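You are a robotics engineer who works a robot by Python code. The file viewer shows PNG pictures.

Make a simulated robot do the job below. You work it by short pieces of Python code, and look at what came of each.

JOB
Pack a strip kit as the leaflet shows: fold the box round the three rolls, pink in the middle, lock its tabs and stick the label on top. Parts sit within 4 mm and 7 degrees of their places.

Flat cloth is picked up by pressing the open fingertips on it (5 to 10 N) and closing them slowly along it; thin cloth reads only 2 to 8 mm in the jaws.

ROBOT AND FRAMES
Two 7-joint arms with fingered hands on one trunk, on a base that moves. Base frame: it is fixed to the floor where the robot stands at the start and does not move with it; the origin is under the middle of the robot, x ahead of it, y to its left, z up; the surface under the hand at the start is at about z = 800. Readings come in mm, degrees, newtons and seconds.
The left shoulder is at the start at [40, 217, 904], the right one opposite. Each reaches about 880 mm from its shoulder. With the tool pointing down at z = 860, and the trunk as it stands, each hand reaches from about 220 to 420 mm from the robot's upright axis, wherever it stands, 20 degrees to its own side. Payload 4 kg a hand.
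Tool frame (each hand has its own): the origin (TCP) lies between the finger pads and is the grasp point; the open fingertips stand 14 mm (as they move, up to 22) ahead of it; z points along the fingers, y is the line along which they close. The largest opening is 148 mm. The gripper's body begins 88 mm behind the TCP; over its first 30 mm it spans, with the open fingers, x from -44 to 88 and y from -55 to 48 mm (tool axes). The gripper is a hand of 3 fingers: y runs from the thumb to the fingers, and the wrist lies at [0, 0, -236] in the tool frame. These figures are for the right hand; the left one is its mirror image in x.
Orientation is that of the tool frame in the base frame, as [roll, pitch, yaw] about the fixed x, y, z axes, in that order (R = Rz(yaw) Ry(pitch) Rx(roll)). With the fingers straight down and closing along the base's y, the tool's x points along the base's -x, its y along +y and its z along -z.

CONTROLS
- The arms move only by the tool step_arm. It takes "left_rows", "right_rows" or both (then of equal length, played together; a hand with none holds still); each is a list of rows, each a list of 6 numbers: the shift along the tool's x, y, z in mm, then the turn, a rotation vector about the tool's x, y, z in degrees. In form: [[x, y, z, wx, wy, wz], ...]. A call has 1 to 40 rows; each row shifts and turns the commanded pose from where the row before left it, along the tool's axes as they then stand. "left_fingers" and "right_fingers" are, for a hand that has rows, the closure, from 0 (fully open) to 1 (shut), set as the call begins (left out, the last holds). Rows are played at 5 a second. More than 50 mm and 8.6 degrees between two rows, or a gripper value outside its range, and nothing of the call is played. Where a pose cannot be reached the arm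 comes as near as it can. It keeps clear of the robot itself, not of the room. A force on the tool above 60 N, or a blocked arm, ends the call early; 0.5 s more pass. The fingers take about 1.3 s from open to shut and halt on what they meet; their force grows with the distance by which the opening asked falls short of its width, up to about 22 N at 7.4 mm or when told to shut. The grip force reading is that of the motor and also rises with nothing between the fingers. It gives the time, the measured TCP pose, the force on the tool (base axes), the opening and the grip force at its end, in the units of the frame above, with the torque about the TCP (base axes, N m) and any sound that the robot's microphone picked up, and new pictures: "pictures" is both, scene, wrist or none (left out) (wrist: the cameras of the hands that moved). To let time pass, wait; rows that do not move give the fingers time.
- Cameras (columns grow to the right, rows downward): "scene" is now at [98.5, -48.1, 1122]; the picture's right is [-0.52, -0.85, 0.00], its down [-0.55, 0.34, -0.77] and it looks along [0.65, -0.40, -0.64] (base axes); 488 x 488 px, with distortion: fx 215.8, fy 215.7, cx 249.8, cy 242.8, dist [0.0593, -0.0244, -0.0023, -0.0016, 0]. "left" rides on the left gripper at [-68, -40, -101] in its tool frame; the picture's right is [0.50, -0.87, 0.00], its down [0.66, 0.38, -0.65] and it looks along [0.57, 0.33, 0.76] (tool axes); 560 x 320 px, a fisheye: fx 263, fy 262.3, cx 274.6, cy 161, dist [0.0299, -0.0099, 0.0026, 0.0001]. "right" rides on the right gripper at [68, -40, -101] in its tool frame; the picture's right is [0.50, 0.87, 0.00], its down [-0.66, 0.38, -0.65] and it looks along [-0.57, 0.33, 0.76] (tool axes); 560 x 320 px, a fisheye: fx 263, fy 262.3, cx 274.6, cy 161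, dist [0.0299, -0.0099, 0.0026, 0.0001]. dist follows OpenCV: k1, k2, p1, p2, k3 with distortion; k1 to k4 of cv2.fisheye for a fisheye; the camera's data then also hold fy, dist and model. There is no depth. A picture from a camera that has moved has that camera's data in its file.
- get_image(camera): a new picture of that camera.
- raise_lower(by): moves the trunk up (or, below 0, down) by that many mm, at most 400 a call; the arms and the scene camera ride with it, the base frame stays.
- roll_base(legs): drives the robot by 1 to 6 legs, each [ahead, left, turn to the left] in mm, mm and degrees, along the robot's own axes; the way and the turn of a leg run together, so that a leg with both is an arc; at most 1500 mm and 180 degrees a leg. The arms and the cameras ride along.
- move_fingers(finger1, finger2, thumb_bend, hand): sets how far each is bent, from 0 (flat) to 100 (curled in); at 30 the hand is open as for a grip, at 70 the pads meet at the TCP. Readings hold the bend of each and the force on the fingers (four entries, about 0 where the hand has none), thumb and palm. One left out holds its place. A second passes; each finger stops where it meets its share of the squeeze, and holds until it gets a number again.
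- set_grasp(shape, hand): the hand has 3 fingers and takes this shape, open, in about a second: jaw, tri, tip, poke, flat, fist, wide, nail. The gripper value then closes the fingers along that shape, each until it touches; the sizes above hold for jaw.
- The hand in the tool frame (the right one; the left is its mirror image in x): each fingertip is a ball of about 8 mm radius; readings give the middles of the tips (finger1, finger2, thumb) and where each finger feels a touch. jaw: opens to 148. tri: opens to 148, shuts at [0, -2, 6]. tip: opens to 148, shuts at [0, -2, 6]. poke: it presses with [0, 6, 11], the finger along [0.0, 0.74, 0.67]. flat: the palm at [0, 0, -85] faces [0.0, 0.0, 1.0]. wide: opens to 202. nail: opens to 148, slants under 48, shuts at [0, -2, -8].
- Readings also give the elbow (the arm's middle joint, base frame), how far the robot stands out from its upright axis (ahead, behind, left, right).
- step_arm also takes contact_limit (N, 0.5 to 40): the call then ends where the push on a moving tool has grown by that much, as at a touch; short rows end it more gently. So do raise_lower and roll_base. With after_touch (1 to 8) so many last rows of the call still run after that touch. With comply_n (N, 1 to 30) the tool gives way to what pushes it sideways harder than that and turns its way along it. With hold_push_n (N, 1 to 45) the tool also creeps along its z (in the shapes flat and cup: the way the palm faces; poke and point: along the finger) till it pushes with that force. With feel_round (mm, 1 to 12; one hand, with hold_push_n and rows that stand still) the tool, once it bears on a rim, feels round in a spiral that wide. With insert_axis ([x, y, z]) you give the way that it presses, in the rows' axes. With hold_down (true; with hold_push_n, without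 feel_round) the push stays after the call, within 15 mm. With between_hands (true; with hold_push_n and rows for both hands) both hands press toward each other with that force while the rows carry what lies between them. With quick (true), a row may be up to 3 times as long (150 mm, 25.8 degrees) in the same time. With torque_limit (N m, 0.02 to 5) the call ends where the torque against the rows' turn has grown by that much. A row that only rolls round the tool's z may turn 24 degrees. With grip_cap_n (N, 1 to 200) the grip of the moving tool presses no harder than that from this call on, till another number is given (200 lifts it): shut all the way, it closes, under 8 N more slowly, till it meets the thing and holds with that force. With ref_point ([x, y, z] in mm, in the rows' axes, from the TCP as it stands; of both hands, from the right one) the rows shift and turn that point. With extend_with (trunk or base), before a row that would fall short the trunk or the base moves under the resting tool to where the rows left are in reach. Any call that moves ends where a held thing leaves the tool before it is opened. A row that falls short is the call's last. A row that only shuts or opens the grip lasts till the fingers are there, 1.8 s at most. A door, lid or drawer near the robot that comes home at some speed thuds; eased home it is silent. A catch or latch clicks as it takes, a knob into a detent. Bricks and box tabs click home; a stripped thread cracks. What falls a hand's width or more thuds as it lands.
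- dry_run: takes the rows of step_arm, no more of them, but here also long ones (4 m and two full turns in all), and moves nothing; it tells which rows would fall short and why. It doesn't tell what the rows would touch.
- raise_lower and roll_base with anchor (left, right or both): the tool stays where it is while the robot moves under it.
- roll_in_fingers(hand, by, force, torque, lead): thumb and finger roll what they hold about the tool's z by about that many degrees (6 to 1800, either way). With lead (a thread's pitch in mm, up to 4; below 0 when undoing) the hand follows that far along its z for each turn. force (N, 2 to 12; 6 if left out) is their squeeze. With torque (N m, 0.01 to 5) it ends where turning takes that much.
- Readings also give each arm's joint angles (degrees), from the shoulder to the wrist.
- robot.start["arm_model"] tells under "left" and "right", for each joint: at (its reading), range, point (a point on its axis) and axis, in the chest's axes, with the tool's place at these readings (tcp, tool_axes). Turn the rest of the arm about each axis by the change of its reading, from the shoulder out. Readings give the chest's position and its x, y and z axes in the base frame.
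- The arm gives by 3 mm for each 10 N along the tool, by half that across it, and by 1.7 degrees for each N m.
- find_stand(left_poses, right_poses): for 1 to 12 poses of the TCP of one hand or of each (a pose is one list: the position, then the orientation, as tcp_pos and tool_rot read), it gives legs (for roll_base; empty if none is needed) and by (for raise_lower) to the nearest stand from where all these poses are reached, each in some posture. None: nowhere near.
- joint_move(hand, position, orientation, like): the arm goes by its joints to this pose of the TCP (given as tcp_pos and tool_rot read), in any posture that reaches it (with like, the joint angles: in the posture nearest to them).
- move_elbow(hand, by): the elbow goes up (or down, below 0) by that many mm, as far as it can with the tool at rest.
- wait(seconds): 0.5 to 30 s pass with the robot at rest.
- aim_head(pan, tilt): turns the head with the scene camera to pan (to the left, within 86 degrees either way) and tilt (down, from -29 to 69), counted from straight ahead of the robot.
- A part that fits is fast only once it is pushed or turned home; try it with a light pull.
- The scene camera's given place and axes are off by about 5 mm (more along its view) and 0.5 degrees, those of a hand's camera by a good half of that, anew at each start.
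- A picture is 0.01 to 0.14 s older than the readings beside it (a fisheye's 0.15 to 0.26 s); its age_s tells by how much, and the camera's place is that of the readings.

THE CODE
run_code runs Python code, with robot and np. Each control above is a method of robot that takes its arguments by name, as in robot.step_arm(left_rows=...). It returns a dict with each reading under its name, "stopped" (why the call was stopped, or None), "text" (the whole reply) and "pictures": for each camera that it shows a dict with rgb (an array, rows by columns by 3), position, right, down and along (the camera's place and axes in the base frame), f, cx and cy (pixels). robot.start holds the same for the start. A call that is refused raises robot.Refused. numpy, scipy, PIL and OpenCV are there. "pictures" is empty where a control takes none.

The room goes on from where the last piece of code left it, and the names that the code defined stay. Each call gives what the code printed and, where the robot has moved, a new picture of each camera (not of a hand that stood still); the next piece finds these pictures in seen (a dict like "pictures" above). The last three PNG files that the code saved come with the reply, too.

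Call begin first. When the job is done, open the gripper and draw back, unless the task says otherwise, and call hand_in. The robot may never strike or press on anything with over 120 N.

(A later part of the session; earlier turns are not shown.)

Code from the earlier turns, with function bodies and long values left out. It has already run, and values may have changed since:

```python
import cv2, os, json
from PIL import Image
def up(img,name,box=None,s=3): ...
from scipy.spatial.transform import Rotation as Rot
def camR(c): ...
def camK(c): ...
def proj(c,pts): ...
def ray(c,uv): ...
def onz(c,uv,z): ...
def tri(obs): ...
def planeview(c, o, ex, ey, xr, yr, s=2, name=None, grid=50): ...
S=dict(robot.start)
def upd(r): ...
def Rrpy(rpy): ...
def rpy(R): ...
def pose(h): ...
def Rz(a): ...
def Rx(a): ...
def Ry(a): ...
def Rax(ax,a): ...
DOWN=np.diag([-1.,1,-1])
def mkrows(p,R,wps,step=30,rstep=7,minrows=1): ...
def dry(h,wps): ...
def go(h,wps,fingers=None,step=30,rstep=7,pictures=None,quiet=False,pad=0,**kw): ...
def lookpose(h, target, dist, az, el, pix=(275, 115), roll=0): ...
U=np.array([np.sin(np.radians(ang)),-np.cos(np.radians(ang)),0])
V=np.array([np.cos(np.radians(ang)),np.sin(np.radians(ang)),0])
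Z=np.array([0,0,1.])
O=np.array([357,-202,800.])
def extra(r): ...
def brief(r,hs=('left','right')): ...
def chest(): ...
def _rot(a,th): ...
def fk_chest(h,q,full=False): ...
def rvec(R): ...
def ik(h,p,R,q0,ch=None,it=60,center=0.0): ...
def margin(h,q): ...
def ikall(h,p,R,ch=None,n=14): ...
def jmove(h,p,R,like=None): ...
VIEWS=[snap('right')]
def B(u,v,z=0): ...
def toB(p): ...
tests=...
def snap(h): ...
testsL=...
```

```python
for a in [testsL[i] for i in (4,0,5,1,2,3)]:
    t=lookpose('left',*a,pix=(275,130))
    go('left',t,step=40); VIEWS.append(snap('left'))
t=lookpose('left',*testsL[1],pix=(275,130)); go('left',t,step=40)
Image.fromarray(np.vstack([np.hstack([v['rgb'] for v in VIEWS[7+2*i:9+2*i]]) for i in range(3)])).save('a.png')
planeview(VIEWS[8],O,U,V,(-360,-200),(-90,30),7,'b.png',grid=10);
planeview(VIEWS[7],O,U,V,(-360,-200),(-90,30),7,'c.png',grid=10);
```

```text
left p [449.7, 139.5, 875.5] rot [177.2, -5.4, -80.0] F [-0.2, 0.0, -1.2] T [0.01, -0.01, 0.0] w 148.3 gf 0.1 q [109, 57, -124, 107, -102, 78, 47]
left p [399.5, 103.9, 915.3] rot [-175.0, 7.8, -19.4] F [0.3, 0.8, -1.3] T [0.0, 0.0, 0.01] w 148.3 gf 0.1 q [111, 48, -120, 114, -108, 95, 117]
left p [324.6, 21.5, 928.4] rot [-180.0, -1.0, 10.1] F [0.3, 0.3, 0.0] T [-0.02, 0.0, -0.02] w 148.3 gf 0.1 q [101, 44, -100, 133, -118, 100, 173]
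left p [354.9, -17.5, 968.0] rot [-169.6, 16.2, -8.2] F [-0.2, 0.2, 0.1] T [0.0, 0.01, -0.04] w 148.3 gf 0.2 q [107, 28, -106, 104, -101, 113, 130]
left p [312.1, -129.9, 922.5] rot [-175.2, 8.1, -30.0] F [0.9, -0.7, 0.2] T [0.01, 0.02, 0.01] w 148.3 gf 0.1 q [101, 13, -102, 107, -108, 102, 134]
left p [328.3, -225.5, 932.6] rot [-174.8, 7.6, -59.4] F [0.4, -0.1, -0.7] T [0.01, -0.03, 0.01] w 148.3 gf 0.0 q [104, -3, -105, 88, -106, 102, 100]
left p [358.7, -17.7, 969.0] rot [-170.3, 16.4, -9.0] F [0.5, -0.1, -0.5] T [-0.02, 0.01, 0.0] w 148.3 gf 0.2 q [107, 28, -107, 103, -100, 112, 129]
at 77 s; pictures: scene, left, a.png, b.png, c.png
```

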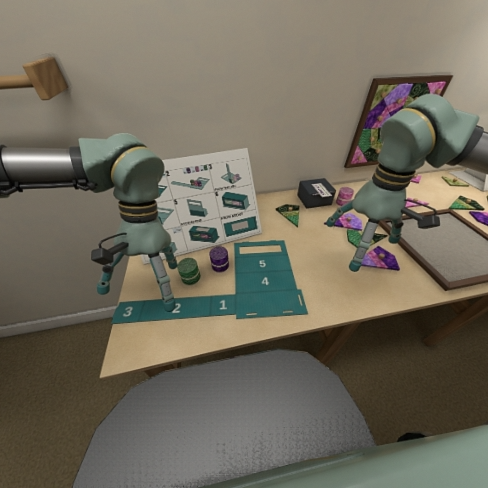

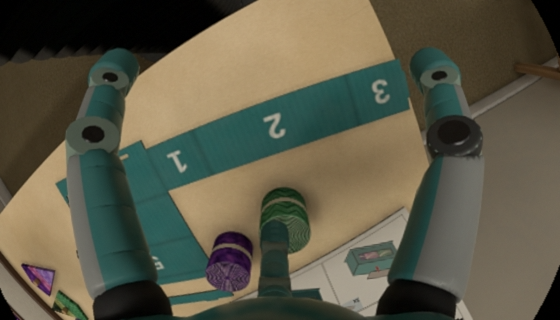

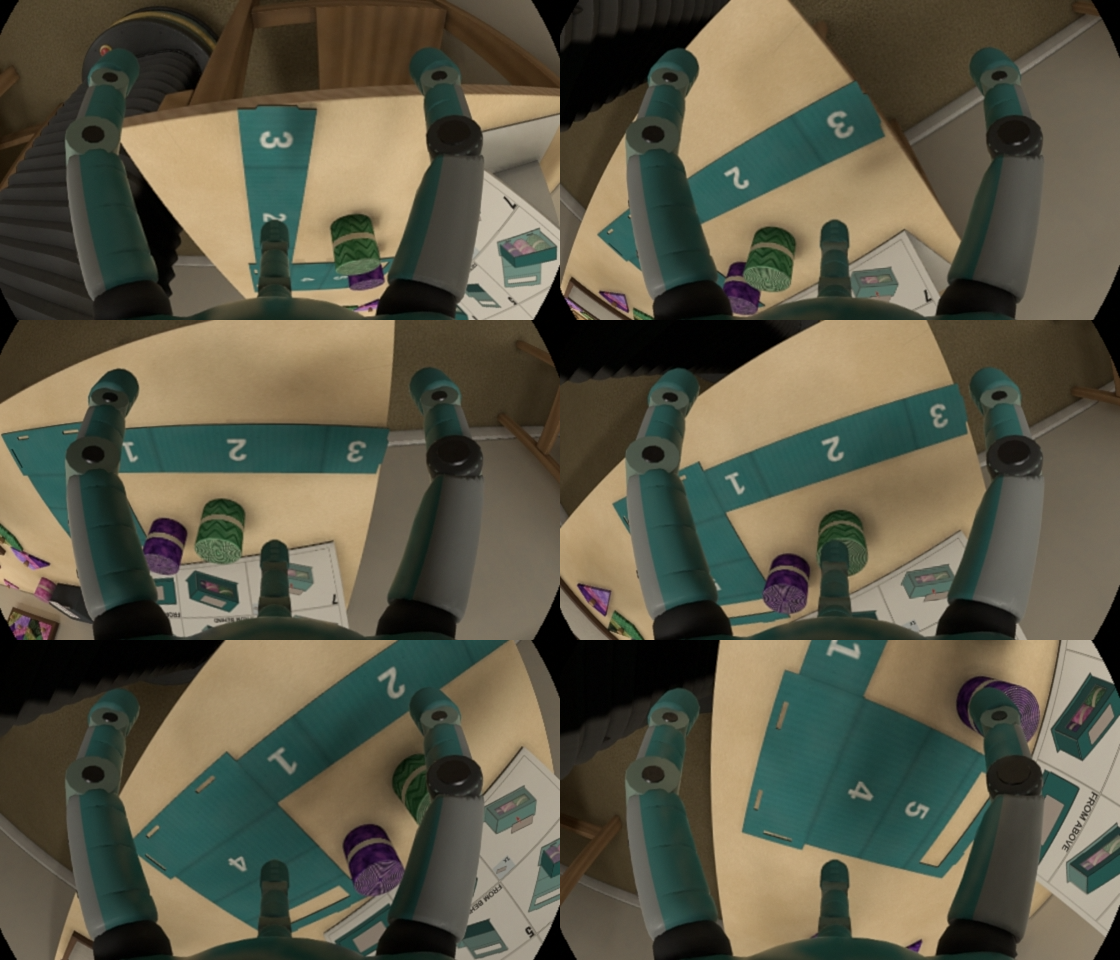

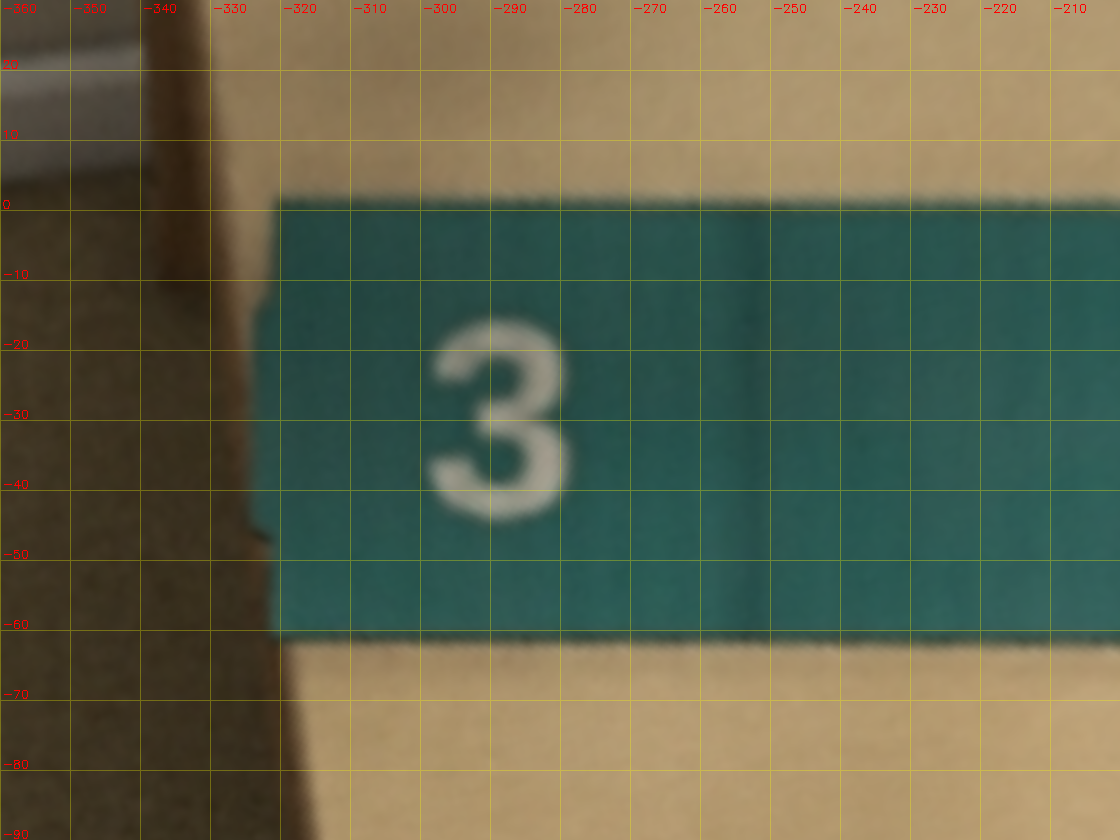

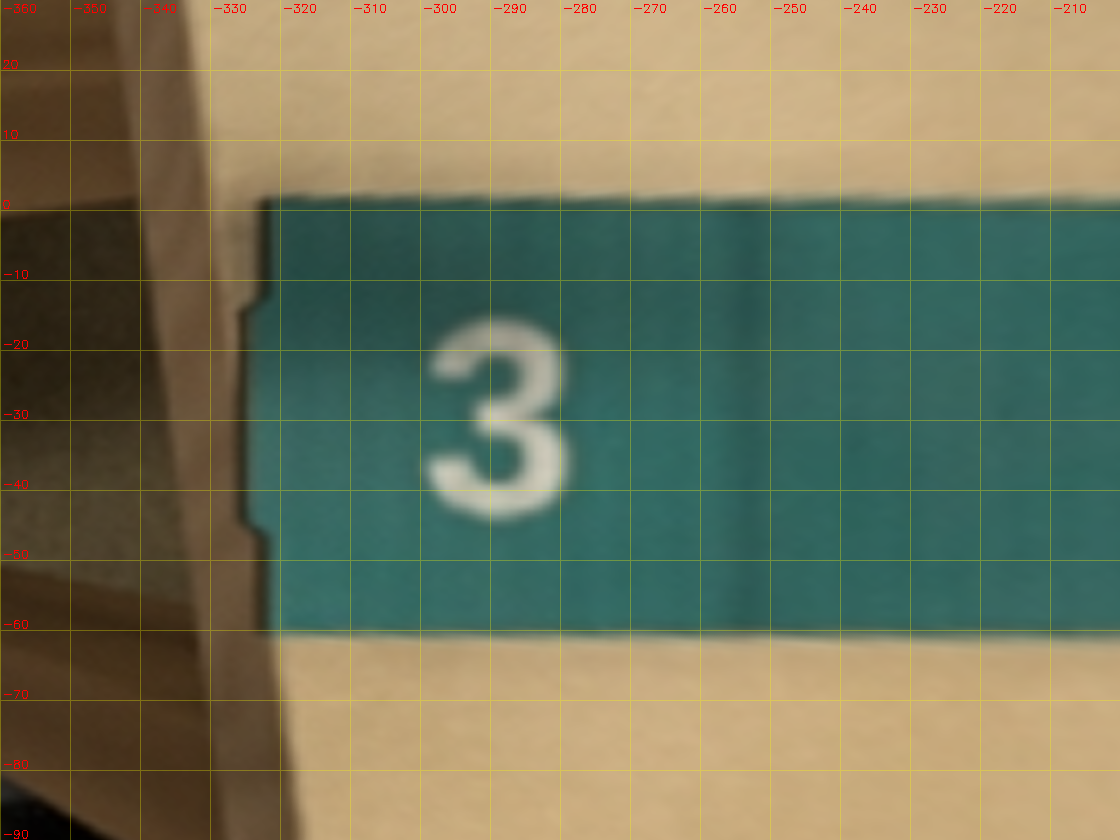

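```python
from scipy.optimize import least_squares
from scipy.ndimage import map_coordinates
D0=dict(vs1=-1.,vs0=-64.,ue=-322.,ut=-325.,Lf=187.,ve=213.,vt=216.,wu0=18.,wu1=168.,wv0=158.,wv1=192.,vb=-78.,ub=197.,ubl=0.,su0=184.,su1=189.,sv0=-52.,sv1=-16.,fv0=-70.,fv1=-65.,f1a=28.,f1b=56.,f2a=130.,f2b=158.)
EDG=[('vs1','v',1,(-310,-10)),('vs0','v',-1,(-310,-10)),('ue','u',-1,(-9,-3)),('ut','u',-1,(-28,-18)),(None,'u',-1,(6,205)),('Lf','u',1,(6,205)),
('ve','v',1,(4,25)),('ve','v',1,(63,125)),('ve','v',1,(163,182)),('vt','v',1,(37,51)),('vt','v',1,(137,151)),
('wu0','u',1,(162,188)),('wu1','u',-1,(162,188)),('wv0','v',1,(24,162)),('wv1','v',-1,(24,162)),('vb','v',-1,(4,192)),('ub','u',1,(-74,-4)),('ubl','u',-1,(-74,-68)),(None,'v',1,(191,194)),
('su0','u',1,(-48,-20)),('su1','u',-1,(-48,-20)),('fv0','v',1,(33,51)),('fv1','v',-1,(33,51)),('fv0','v',1,(135,153)),('fv1','v',-1,(135,153))]
DK=[k for k in D0 if any(e[0]==k for e in EDG)]
MOUNT={'left':np.zeros(6),'right':np.zeros(6)}
def cal(c,m=None):
    h=c.get('hand')
    if h is None or c.get('caled'): return c
    m=MOUNT[h] if m is None else m
    Rc=camR(c); d=dict(c); d['position']=c['position']+Rc.T@m[:3]
    R2=Rot.from_rotvec(np.radians(m[3:])).as_matrix()@Rc
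    d['right'],d['down'],d['along']=R2; d['caled']=True; return d
def frame(ox,oy,a,z):
    a=np.radians(a); return np.array([ox,oy,z]),np.array([np.sin(a),-np.cos(a),0]),np.array([np.cos(a),np.sin(a),0])
def edgepts(D,fr,t,cpos,e,s):
    o,u_,v_=fr; k,ax,sg,_=e; val=D[k] if k else 0.
    n=(u_ if ax=='u' else v_); d=(v_ if ax=='u' else u_)
    p=o+val*n+s[:,None]*d
    vis=((cpos-p)@(n*sg))>0
    return p+np.where(vis,0,t)[:,None]*Z,n*sg,d
def tanness(c):
    im=c['rgb'].astype(float); return im[...,0]
def measure(views,D,fr,t,rng=4.0,edges=EDG):
    obs=[]
    for vi,c0 in enumerate(views):
        c=cal(c0); T=tanness(c); G=c['rgb'][...,1].astype(float)
        for ei,e in enumerate(edges):
            s=np.linspace(*e[3],max(2,int((e[3][1]-e[3][0])/6)))
            p,n,d=edgepts(D,fr,t,c['position'],e,s)
            slot=e[0] in('su0','su1','fv0','fv1')
            offs=np.linspace(-rng,min(rng,2.3) if slot else rng,33)
            uv=proj(c,p[:,None]+offs[None,:,None]*n)
            for i in range(len(s)):
                if uv[i].min()<3 or uv[i,:,0].max()>556 or uv[i,:,1].max()>316: continue
                if np.linalg.norm(uv[i,0]-uv[i,-1])<(4 if slot else 4.5): continue
                pr=map_coordinates(T,[uv[i,:,1],uv[i,:,0]],order=1); pg=map_coordinates(G,[uv[i,:,1],uv[i,:,0]],order=1)
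                lo_,hi=pr[:3].mean(),pr[-3:].mean()
                if hi<105 or lo_>65 or pg[:3].mean()<lo_+15 or pg[-3:].mean()>hi-8: continue
                mid=((lo_**2.2+hi**2.2)/2)**(1/2.2) if GAM else (lo_+hi)/2
                j=np.where((pr[:-1]<mid)&(pr[1:]>=mid))[0]
                if len(j)!=1: continue
                j=j[0]; f=(mid-pr[j])/(pr[j+1]-pr[j])
                obs.append((vi,ei,s[i],uv[i,j]*(1-f)+uv[i,j+1]*f))
    return obs
def resid(views,obs,D,fr,t,mounts,edges=EDG):
    res=[]; grp={}
    for o in obs: grp.setdefault((o[0],o[1]),[]).append(o)
    cs=[cal(c,mounts[c['hand']]) for c in views]
    for (vi,ei),l in grp.items():
        c=cs[vi]; s=np.array([o[2] for o in l]); uv=np.array([o[3] for o in l])
        p,n,d=edgepts(D,fr,t,c['position'],edges[ei],s)
        a=proj(c,p); b=proj(c,p+d); tt=b-a; tt/=np.linalg.norm(tt,axis=1)[:,None]
        res.append(tt[:,0]*(uv-a)[:,1]-tt[:,1]*(uv-a)[:,0])
    return np.concatenate(res)
GAM=False
x=np.r_[357,-201,-20.7,800,2.5,np.zeros(12),[D0[k] for k in DK]]
def unpack(x): return dict(zip(DK,x[17:])),frame(*x[:4]),x[4],{'left':x[5:11],'right':x[11:17]}
for itn in range(3):
    D,fr,t,MOUNT=unpack(x); obs=measure(VIEWS,D,fr,t,5 if itn==0 else 3.5)
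    f=lambda x: np.r_[resid(VIEWS,obs,*unpack(x)),x[5:8]/1.5,x[8:11]/0.15,x[11:14]/1.5,x[14:17]/0.15,(x[17:]-[D0[k] for k in DK])/10]
    sol=least_squares(f,x,loss='soft_l1',f_scale=0.5); x=sol.x
    print(len(obs),np.sqrt(np.mean(sol.fun**2)),np.median(abs(sol.fun)))
D,fr,TH,MOUNT=unpack(x)
print(np.round(x[:5],2).tolist()); print({k:np.round(v,2).tolist() for k,v in MOUNT.items()}); print({k:round(float(v),1) for k,v in D.items()})
```

```text
1966 0.4211625946506777 0.22589592332437758
1608 0.39991200476420635 0.1982426488394815
1595 0.37890571417434343 0.1875996792663125
[359.86, -205.96, -21.05, 800.8, 2.71]
{'left': [2.31, 3.43, -1.42, -0.04, 0.15, -0.28], 'right': [-4.47, 1.19, 1.45, 0.11, -0.17, -0.16]}
{'vs1': -3.3, 'vs0': -65.5, 'ue': -324.1, 'ut': -325.5, 'Lf': 184.3, 've': 210.2, 'vt': 213.2, 'wu0': 18.0, 'wu1': 165.6, 'wv0': 155.1, 'wv1': 189.2, 'vb': -78.6, 'ub': 195.7, 'ubl': -0.2, 'su0': 181.9, 'su1': 187.1, 'fv0': -70.6, 'fv1': -65.2}
at 77 s; pictures: none, as the robot has not moved
```

```python
O,U,V=fr; ang=x[2]
def prof(c,pts):
    c=cal(c); uv=proj(c,pts); return map_coordinates(c['rgb'][...,1].astype(float),[uv[...,1],uv[...,0]],order=1)
import matplotlib; matplotlib.use('Agg'); import matplotlib.pyplot as plt
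fig,ax=plt.subplots(2,1,figsize=(14,9))
vs=np.arange(-85,220,0.5); us=np.arange(20,70,1.)
for i in(0,1,3,4,5,6,12):
    pts=O+vs[:,None,None]*V+np.arange(110,170,1.)[None,:,None]*U+TH*Z
    g=prof(VIEWS[i],pts).mean(1); ax[0].plot(vs,np.clip(g,55,110),label=str(i))
ax[0].set_xticks(range(-80,220,10));ax[0].grid();ax[0].legend()
us=np.arange(-335,30,0.5)
for i in(7,8,9,10,11,0):
    pts=O+us[:,None,None]*U+np.r_[np.arange(-62,-50,1.),np.arange(-16,-6,1.)][None,:,None]*V+TH*Z
    g=prof(VIEWS[i],pts).mean(1); ax[1].plot(us,np.clip(g,55,115),label=str(i))
ax[1].set_xticks(range(-330,30,10));ax[1].grid();ax[1].legend(); plt.xticks(rotation=90); plt.tight_layout(); plt.savefig('a.png')
planeview(cal(VIEWS[6]),O+TH*Z,U,V,(-20,220),(-90,40),5,'b.png',grid=10);
planeview(cal(VIEWS[7]),O+TH*Z,U,V,(-360,-200),(-90,30),6,'c.png',grid=10);
for i,h in((0,'right'),(7,'left')):
    c=VIEWS[i]; p,R=c['pose']; tips=p+np.array(S[h+'_fingertips'])@R.T
    print(h,proj(c,tips).tolist(),proj(cal(c),tips).round(1).tolist(),R.T@(c['position']-p))
```

```text
Traceback (most recent call last):
  File "code20", line 5, in <module>
    import matplotlib; matplotlib.use('Agg'); import matplotlib.pyplot as plt
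    ^^^^^^^^^^^^^^^^^
ModuleNotFoundError: No module named 'matplotlib'
at 77 s; pictures: none, as the robot has not moved
```

```python
def crease(c,axis,c0,span):
    s=np.arange(c0-12,c0+12,0.25)
    a,b=(V,U) if axis=='v' else (U,V)
    g=prof(c,O+s[:,None,None]*a+np.asarray(span,float)[None,:,None]*b+TH*Z).mean(1)
    base=np.polyval(np.polyfit(np.r_[s[:16],s[-16:]],np.r_[g[:16],g[-16:]],1),s); d=np.clip(base-g,0,None); d=np.clip(d-0.4*d.max(),0,None)
    return round(float((s*d).sum()/max(d.sum(),1e-6)),1),round(float((base-g).max()),1)
for c0 in(-2,71,139): print('v',c0,[crease(VIEWS[i],'v',c0,np.arange(110,170)) for i in(0,1,3,4,5,6,12)])
for c0 in(0,-71,-255): print('u',c0,[crease(VIEWS[i],'u',c0,np.r_[np.arange(-62,-50),np.arange(-16,-6)]) for i in(7,8,9,10,11,0,4)])
planeview(cal(VIEWS[6]),O+TH*Z,U,V,(-20,220),(-90,40),5,'b.png',grid=10);
planeview(cal(VIEWS[7]),O+TH*Z,U,V,(-360,-200),(-90,30),6,'c.png',grid=10);
for i,h in((0,'right'),(7,'left')):
    c=VIEWS[i]; p,R=c['pose']; tips=p+np.array(S[h+'_fingertips'])@R.T
    print(h,proj(c,tips).round(1).tolist(),proj(cal(c),tips).round(1).tolist(),R.T@(c['position']-p))
for c in VIEWS: p,R=c['pose']; print(R.T@(c['position']-p),end=' ')
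```

```text
v -2 [(-0.6, 8.2), (-0.5, 7.4), (-1.5, 8.7), (-0.5, 8.6), (-13.7, 5.7), (-0.5, 7.9), (1.6, 8.7)]
v 71 [(71.9, 7.4), (72.5, 6.7), (70.7, 7.6), (72.3, 8.3), (72.1, 9.8), (72.1, 5.9), (74.9, 8.2)]
v 139 [(138.9, 6.8), (139.6, 6.1), (137.4, 8.9), (139.6, 6.7), (139.3, 7.8), (138.2, 0.3), (142.8, 8.5)]
u 0 [(1.2, 2.4), (2.6, 2.0), (-3.4, 6.4), (-2.6, 7.5), (-0.7, 7.1), (-1.4, 7.3), (-1.6, 6.8)]
u -71 [(-68.0, 2.8), (-68.4, 1.5), (-70.9, 9.7), (-71.5, 9.5), (-69.6, 9.1), (-59.6, 2.9), (-70.2, 9.0)]
u -255 [(-254.2, 11.3), (-255.7, 10.3), (-256.6, 9.1), (-257.1, 9.5), (-255.0, 3.9), (-256.2, 8.3), (-255.2, 5.5)]
right [[425.7, 72.3], [272.5, 233.5], [117.6, 72.9]] [[433.8, 69.2], [278.3, 231.9], [123.1, 68.3]] [ 68.4 -38.1 -99.8]
left [[123.5, 72.6], [273.5, 231.5], [423.4, 70.1]] [[122.1, 68.3], [271.3, 226.7], [417.3, 63.2]] [ -68.3  -40.  -102.4]
[ 68.4 -38.1 -99.8] [  68.6  -37.6 -100.6] [  67.5  -39.8 -101.6] [ 70.4 -40.8 -99.6] [  67.9  -38.4 -101. ] [ 68.  -39.6 -99.9] [  68.5  -40.  -100.4] [ -68.3  -40.  -102.4] [ -67.3  -40.2 -100.7] [ -67.7  -40.2 -101.2] [ -67.6  -39.3 -101.7] [ -69.   -38.3 -100.8] [ -68.7  -40.5 -103.5]
at 77 s; pictures: b.png, c.png
```

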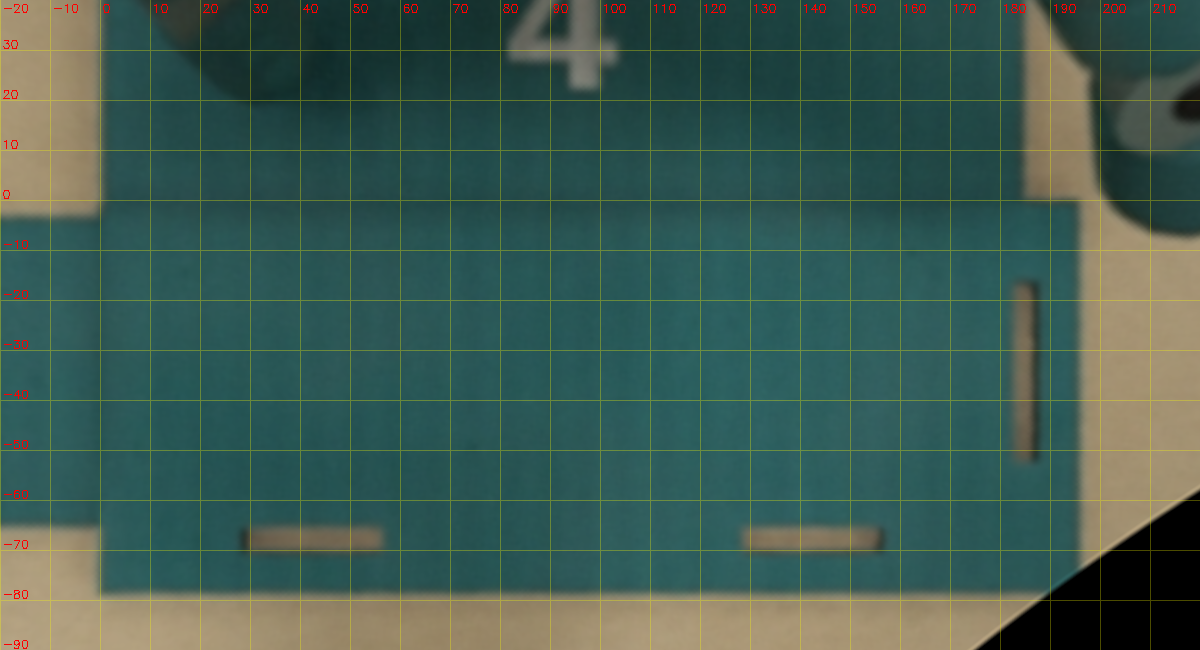

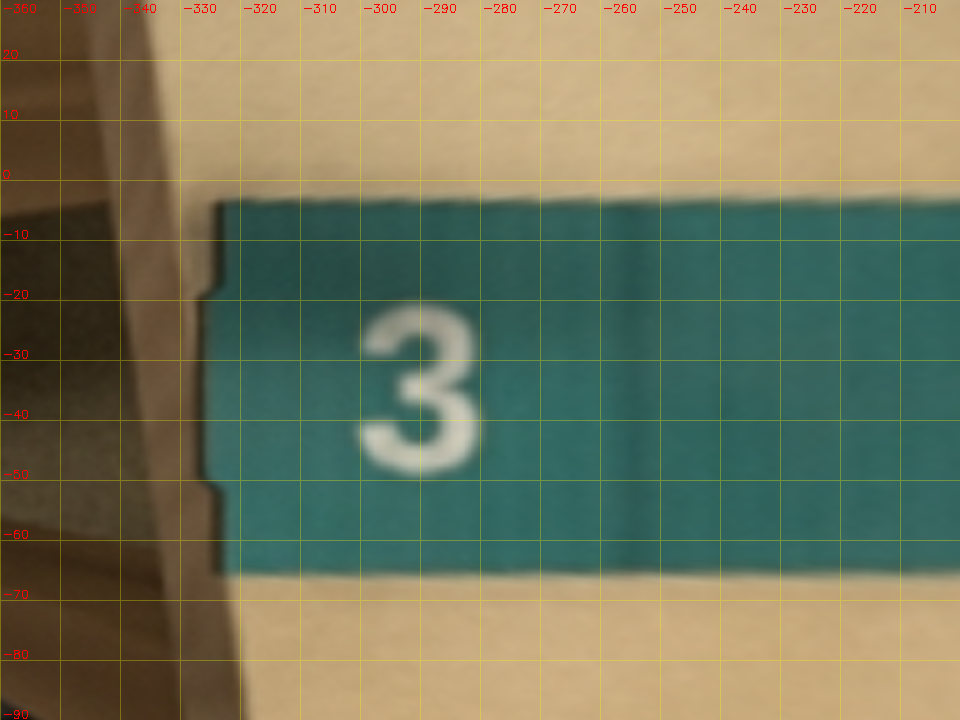

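```python
RB=np.array([U,V,Z]).T   # blank axes -> base
def Rd(yaw): # tool down; tool y points along blank direction 'yaw' (0=+u, 90=+v)
    y=RB@np.array([np.cos(np.radians(yaw)),np.sin(np.radians(yaw)),0]); z=-Z
    return np.array([np.cross(y,z),y,z]).T
print(rpy(Rd(180)),rpy(Rd(90)),rpy(Rd(270)))
tR=(B(120,-10,170),Rd(270))
print(dry('right',[tR]))
tL=lookpose('left',B(120,-10,195),290,-105,20,pix=(275,110))
print(toB(tL[0]),dry('left',[tL]))
```

```text
[-180.     0.   158.9] [-180.     0.    68.9] [-180.     0.  -111.1]
every row is in reach
right fingertips at the last pose, as now bent (base frame): [[245.0, -363.0, 966.0], [296.0, -230.0, 966.0], [385.0, -341.0, 966.0]]
[-26.2 -25.7 268.1] every row is in reach
left fingertips at the last pose, as now bent (base frame): [[284.0, -129.0, 1038.0], [328.0, -238.0, 1117.0], [421.0, -165.0, 1038.0]]
at 77 s; pictures: scene
```

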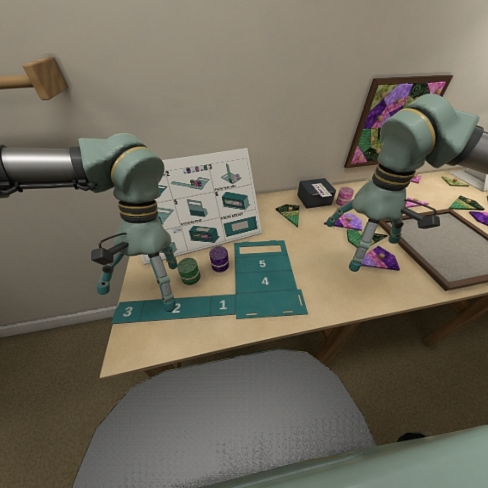

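```python
go('right',tR,step=40)
tL=lookpose('left',B(120,-10,190),300,-111,18,pix=(275,110))
go('left',tL,step=40)
SH={}
def fing(h,c,n=1,**kw):
    r=upd(robot.step_arm(**{h+'_rows':[[0]*6]*n,h+'_fingers':float(c)},**kw)); return r
tiles=[]
for shape in('nail','jaw'):
    upd(robot.set_grasp(shape=shape,hand='right')); row=[]
    for cl in(0.3,0.5,0.6,0.7,0.8,0.9,1.0):
        r=fing('right',cl,2)
        print(shape,cl,S['right_grip_width'],S['right_bend'],S['right_fingertips'])
        c=robot.get_image(camera='left')['pictures']['left']; c['hand']='left'; SH[shape,cl]=c
        if cl in(0.5,0.7,0.8,1.0): row.append(planeview(cal(c),pose('right')[0],-V,Z,(-75,75),(-25,125),2.3,grid=0))
    tiles.append(np.hstack(row))
Image.fromarray(np.vstack(tiles)).save('a.png')
```

```text
right p [308.7, -310.2, 972.2] rot [179.6, -0.2, -111.0] F [-0.4, -0.2, -0.2] T [0.01, -0.02, -0.01] w 147.9 gf 0.0 q [102, 38, -94, 115, -115, 108, 48]
left p [363.5, -164.1, 1062.8] rot [155.3, -35.6, -72.9] F [0.2, -0.6, 0.2] T [0.0, 0.0, -0.02] w 148.3 gf 0.1 q [93, 36, -77, 107, -87, 76, 72]
nail 0.3 102.7 [42.0, 42.0, 43.0] [[52.4, 29.8, 6.2], [-51.7, 29.8, 6.1], [-0.3, -60.0, 6.5]]
nail 0.5 72.0 [51.0, 51.0, 51.0] [[37.9, 21.0, 6.0], [-38.1, 21.2, 6.2], [-0.2, -43.7, 6.6]]
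nail 0.6 57.1 [56.0, 56.0, 47.0] [[32.2, 18.1, -2.8], [-32.8, 18.3, -1.8], [0.8, -37.3, -0.6]]
nail 0.7 45.8 [63.0, 63.0, 51.0] [[25.2, 14.3, -8.1], [-25.5, 13.9, -7.4], [0.2, -30.0, -7.2]]
nail 0.8 28.4 [68.0, 68.0, 55.0] [[18.1, 11.0, -8.1], [-19.2, 11.1, -9.7], [-0.3, -22.8, -8.9]]
nail 0.9 13.6 [72.0, 72.0, 59.0] [[12.9, 7.1, -8.5], [-13.1, 6.9, -7.8], [-0.4, -15.0, -7.7]]
nail 1.0 0.2 [75.0, 75.0, 65.0] [[5.6, 4.3, -7.6], [-6.3, 3.2, -8.0], [-1.1, -5.9, -9.3]]
jaw 0.3 99.7 [43.0, 42.0, 43.0] [[50.1, 28.9, 5.3], [-51.6, 29.2, 5.8], [0.9, -59.0, 6.2]]
jaw 0.5 73.2 [50.0, 50.0, 50.0] [[39.2, 22.8, 5.2], [-37.1, 22.0, 6.3], [0.5, -44.7, 6.0]]
jaw 0.6 57.1 [54.0, 54.0, 55.0] [[31.8, 19.5, 6.2], [-31.6, 19.5, 6.1], [0.1, -36.8, 5.7]]
jaw 0.7 43.8 [58.0, 58.0, 58.0] [[26.0, 14.7, 6.1], [-26.0, 15.3, 5.9], [-0.1, -30.9, 6.0]]
jaw 0.8 28.0 [63.0, 62.0, 62.0] [[19.4, 10.4, 5.8], [-19.0, 11.4, 6.1], [-0.1, -22.3, 6.3]]
jaw 0.9 13.1 [66.0, 67.0, 66.0] [[12.8, 7.7, 6.3], [-13.3, 6.4, 6.6], [-0.1, -15.2, 5.3]]
jaw 1.0 0.0 [71.0, 71.0, 70.0] [[5.4, 4.1, 5.3], [-5.7, 4.0, 7.0], [-0.3, -4.7, 6.2]]
at 106 s; pictures: scene, right, left, a.png
```

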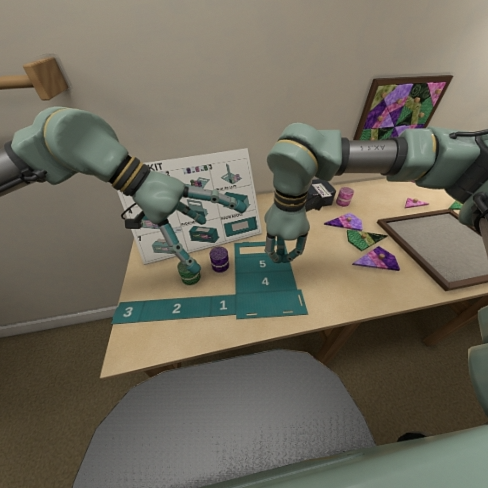

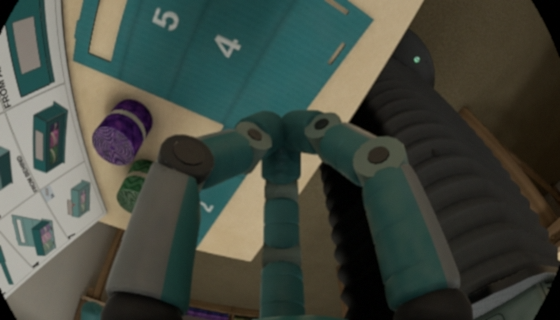

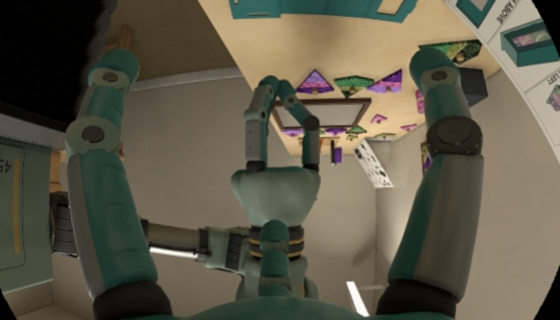

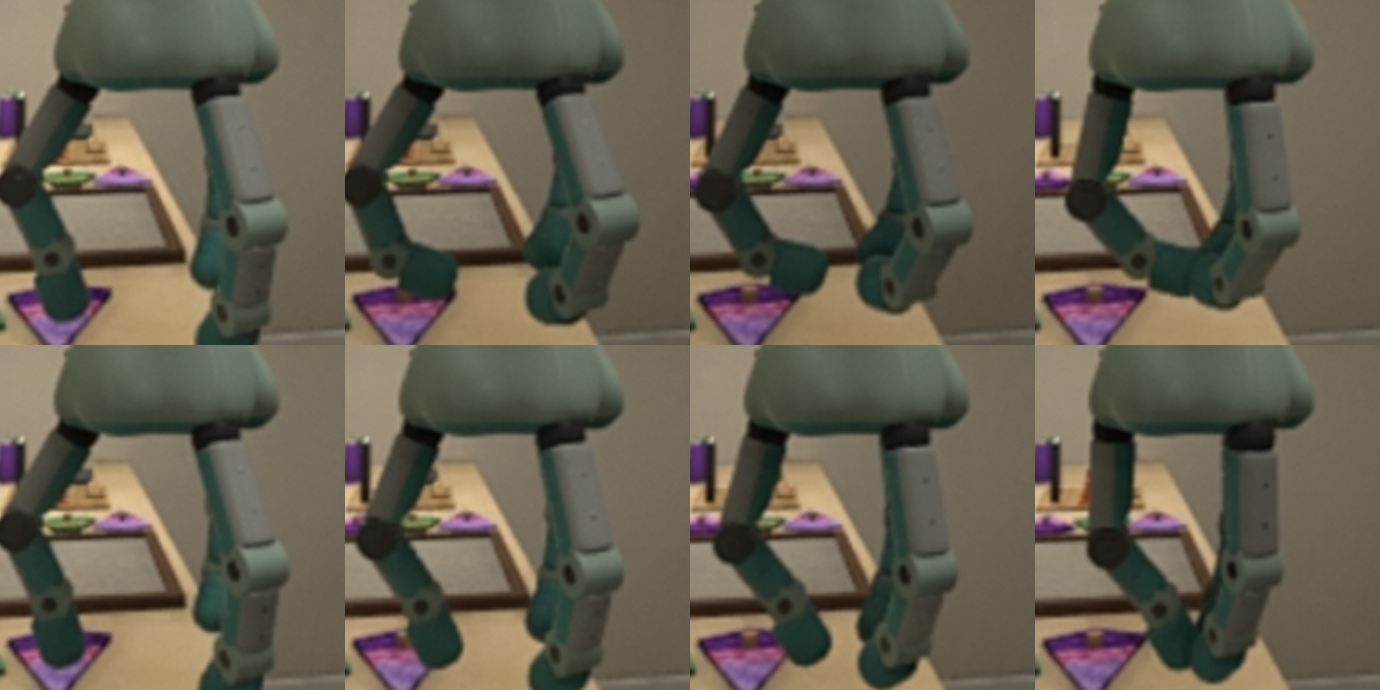

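```python
pr=pose('right')[0]
a=[planeview(cal(SH['nail',cl]),pr,-V,Z,(-70,50),(-25,45),5,grid=10) for cl in(0.6,0.7,0.8,0.9)]
Image.fromarray(np.vstack([np.hstack(a[:2]),np.hstack(a[2:])])).save('a.png')
row=[]
for shape,cl in(('poke',None),('flat',None),('tip',0.8),('tip',1.0)):
    upd(robot.set_grasp(shape=shape,hand='right'))
    if cl: fing('right',cl,2)
    print(shape,S['right_grip_width'],S['right_bend'],S['right_fingertips'])
    c=robot.get_image(camera='left')['pictures']['left']; c['hand']='left'; SH[shape,cl]=c
    row.append(planeview(cal(c),pr,-V,Z,(-75,75),(-35,125),2.3,grid=0))
Image.fromarray(np.hstack(row)).save('b.png')
upd(robot.set_grasp(shape='nail',hand='right')); fing('right',0.75,2);
```

```text
poke 0.0 [78.0, 78.0, 92.0] [[14.4, 8.8, -31.0], [-14.4, 7.7, -29.9], [0.6, 2.1, 4.8]]
flat 141.9 [61.0, 61.0, 84.0] [[14.2, 12.1, 13.4], [-15.2, 7.2, 13.3], [0.2, 30.8, -9.2]]
tip 27.1 [63.0, 64.0, 62.0] [[18.0, 10.7, 5.7], [-17.5, 10.7, 5.7], [0.7, -21.8, 6.2]]
tip 0.1 [69.0, 70.0, 70.0] [[7.0, 3.9, 6.6], [-6.2, 3.4, 7.2], [0.2, -7.7, 7.3]]
at 123 s; pictures: scene, right, a.png, b.png
```

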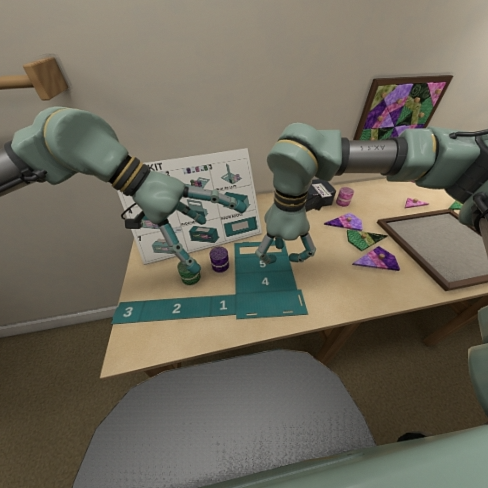

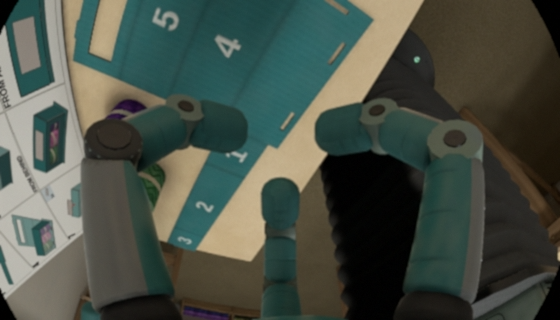

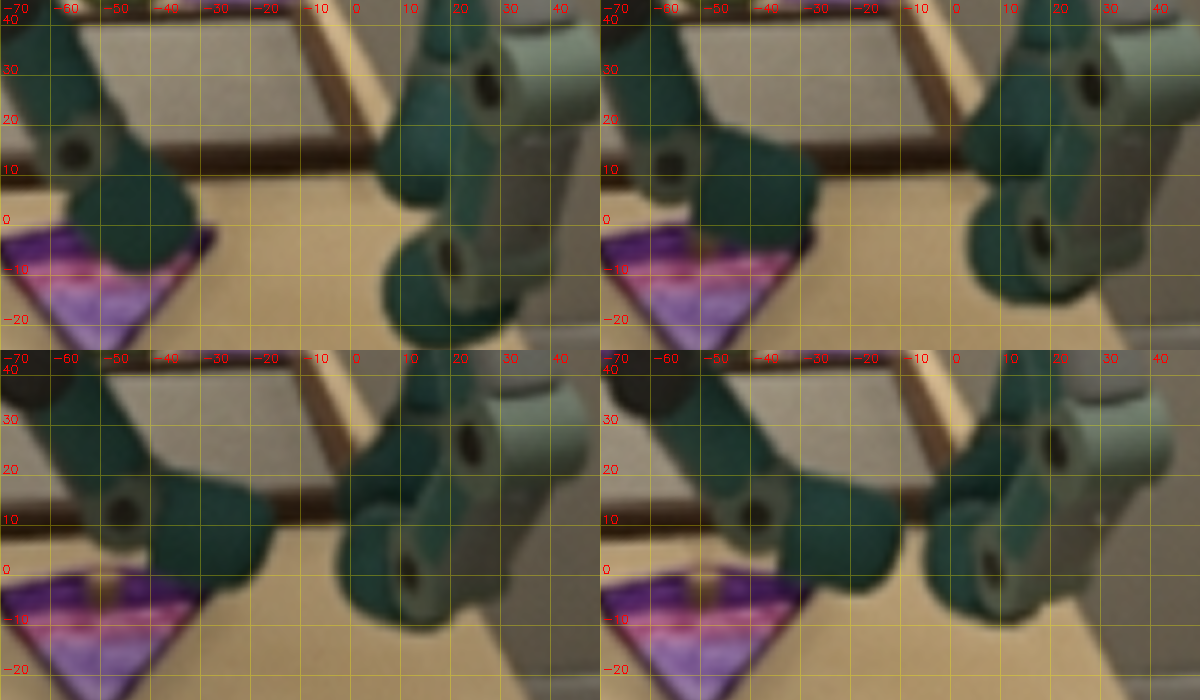

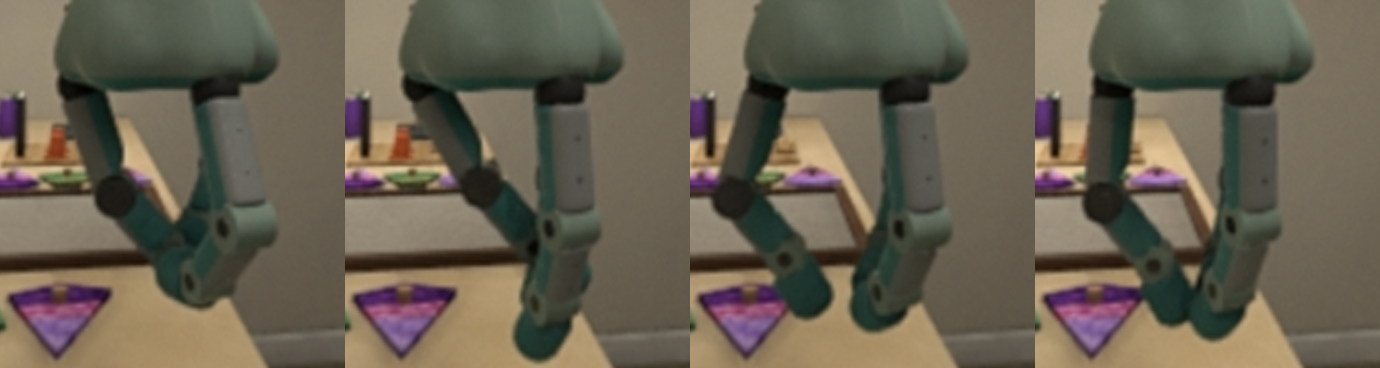

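```python
upd(robot.set_grasp(shape='jaw',hand='right'))
def robpose():
    c,C=chest(); hd=np.degrees(np.arctan2(C[1,0],C[0,0])); return c[0]-3*np.cos(np.radians(hd)),c[1]-3*np.sin(np.radians(hd)),hd
def RF(x,y,z):
    a,b,hd=robpose(); return np.array([a,b,0])+Rz(hd)@np.array([x,y,z],float)
def drive(x,y,hd,turnfirst=False):
    a,b,h0=robpose(); d=Rz(-(hd if turnfirst else h0))@np.array([x-a,y-b,0]); tr=[float(d[0]),float(d[1]),0]; ro=[0,0,float(hd-h0)]
    legs=[ro,tr] if turnfirst else [tr,ro]
    legs=[l for l in legs if max(map(abs,l))>0.5]
    r=upd(robot.roll_base(legs=legs)); print(np.round(robpose(),1),S['robot x, y, heading'],r['stopped'],extra(r)); return r
NT=np.array([np.cos(np.radians(-13.3)),np.sin(np.radians(-13.3)),0]); TR=np.array([NT[1],-NT[0],0])
hd=robpose()[2]
go('left',(RF(380,280,1060),Rz(hd-140)@DOWN),step=40)
go('right',(RF(380,-280,1060),Rz(hd-40)@DOWN),step=40)
print(robpose())
tp=-55*NT+520*TR
drive(tp[0],tp[1],-13.3)
r=upd(robot.aim_head(pan=-10,tilt=40))
```

```text
left p [365.3, 120.3, 1062.3] rot [-179.8, 0.2, 25.1] F [-0.2, 0.2, 0.4] T [0.0, -0.04, 0.03] w 148.3 gf 0.0 q [118, 58, -96, 122, -109, 120, 153]
right p [219.6, -420.7, 1060.0] rot [179.8, -0.2, 125.0] F [0.0, -0.2, -0.4] T [0.0, 0.01, -0.01] w 147.7 gf 0.1 q [104, 59, -78, 122, -120, 134, 147]
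(np.float64(-73.79746623683528), np.float64(-50.22238222345444), np.float64(-15.022949800505137))
[-173.8 -491.4  -13.3] [-171.8, -488.5, -13.4] None []
at 137 s; pictures: scene, right, left
```

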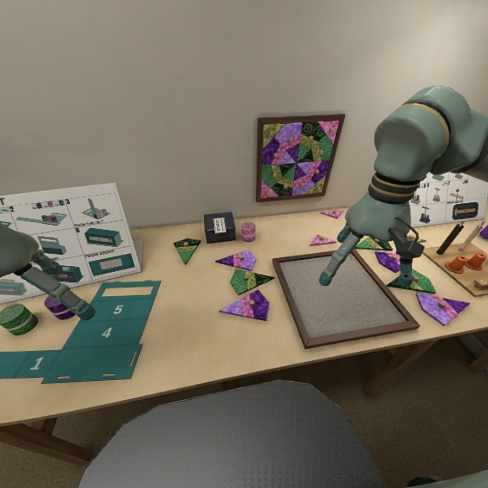

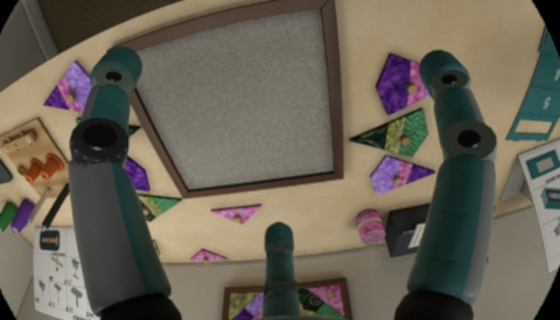

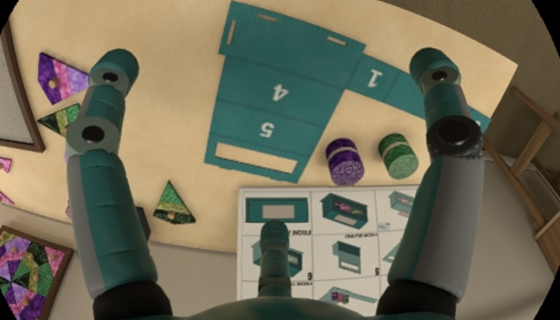

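```python
a,b,_=robpose(); drive(a,b,33)
def T(n,t,z): return n*NT+t*TR+z*Z
def toT(p): return np.array([p@NT,p@TR,p[2]])
tests=[(T(770,620,840),300,-13,60),(T(770,620,840),270,10,45),(T(770,620,840),280,-40,55)]
for a in tests:
    t=lookpose('right',*a,pix=(275,130))
    q,ep,er,el=ik('right',*t,S['right_joint angles'],center=0.5)
    print(toT(t[0]),q,round(ep,1),round(er,1),dry('right',[t]).split('\n')[0])
```

```text
[-173.1 -489.8   32.6] [-177.0, -488.6, 32.5] None []
[691.5 619.6 993.4] [ 110.7   69.2 -107.9   60.7 -123.7  121.6  114.6] 0.0 0.0 every row is in reach
[683.  656.5 946.7] [  83.    85.9  -78.    85.2 -126.7  102.3  109.8] 0.0 0.0 every row is in reach
[698.8 583.2 969.6] [ 100.6   68.3  -96.5   66.  -127.1  115.7  151.4] 0.0 0.0 every row is in reach
at 140 s; pictures: scene, right, left
```

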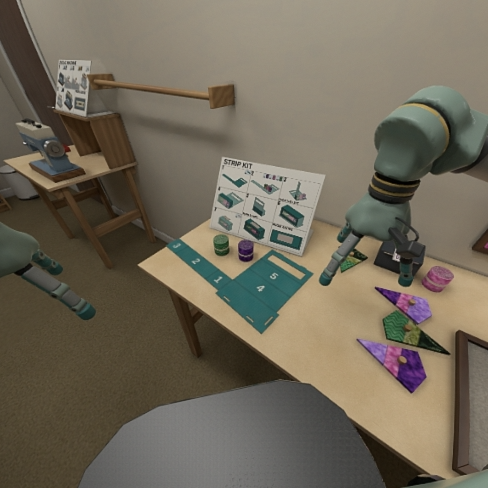

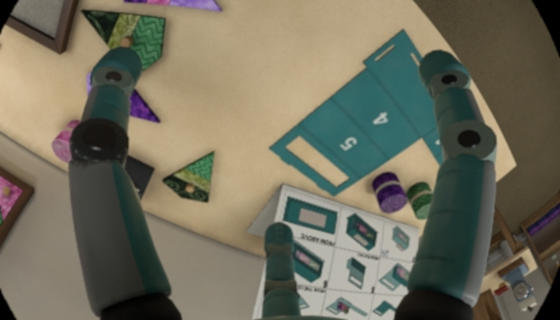

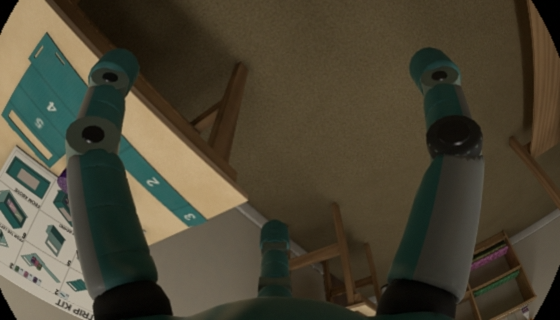

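```python
upd(robot.aim_head(pan=-55,tilt=38))
PV=[]
for a in [tests[i] for i in (2,0,1)]:
    t=lookpose('right',*a,pix=(275,130))
    go('right',t,step=40); PV.append(snap('right'))
Image.fromarray(np.vstack([cv2.resize(v['rgb'][::-1,::-1][80:290,130:430],None,fx=2.2,fy=2.2,interpolation=cv2.INTER_CUBIC) for v in PV])).save('a.png')
Image.fromarray(np.hstack([planeview(cal(c),[0,0,O[2]+63.5],TR,NT,(500,700),(680,900),2.3,grid=20) for c in PV])).save('b.png')
```

```text
right p [547.7, -727.4, 969.5] rot [179.4, 0.5, 110.0] F [-0.2, 0.7, 0.0] T [0.04, 0.04, 0.0] w 147.7 gf 0.1 q [93, 69, -83, 67, -136, 122, 149]
right p [530.8, -760.1, 993.8] rot [-178.1, -3.3, 137.3] F [0.4, 0.2, 0.0] T [-0.02, -0.03, 0.01] w 147.7 gf 0.0 q [102, 70, -91, 63, -136, 130, 111]
right p [514.2, -797.7, 947.4] rot [174.8, 9.4, 159.8] F [-0.1, -0.1, -0.5] T [0.05, 0.03, 0.01] w 147.7 gf 0.1 q [91, 86, -86, 86, -127, 103, 110]
at 148 s; pictures: scene, right, a.png, b.png
```

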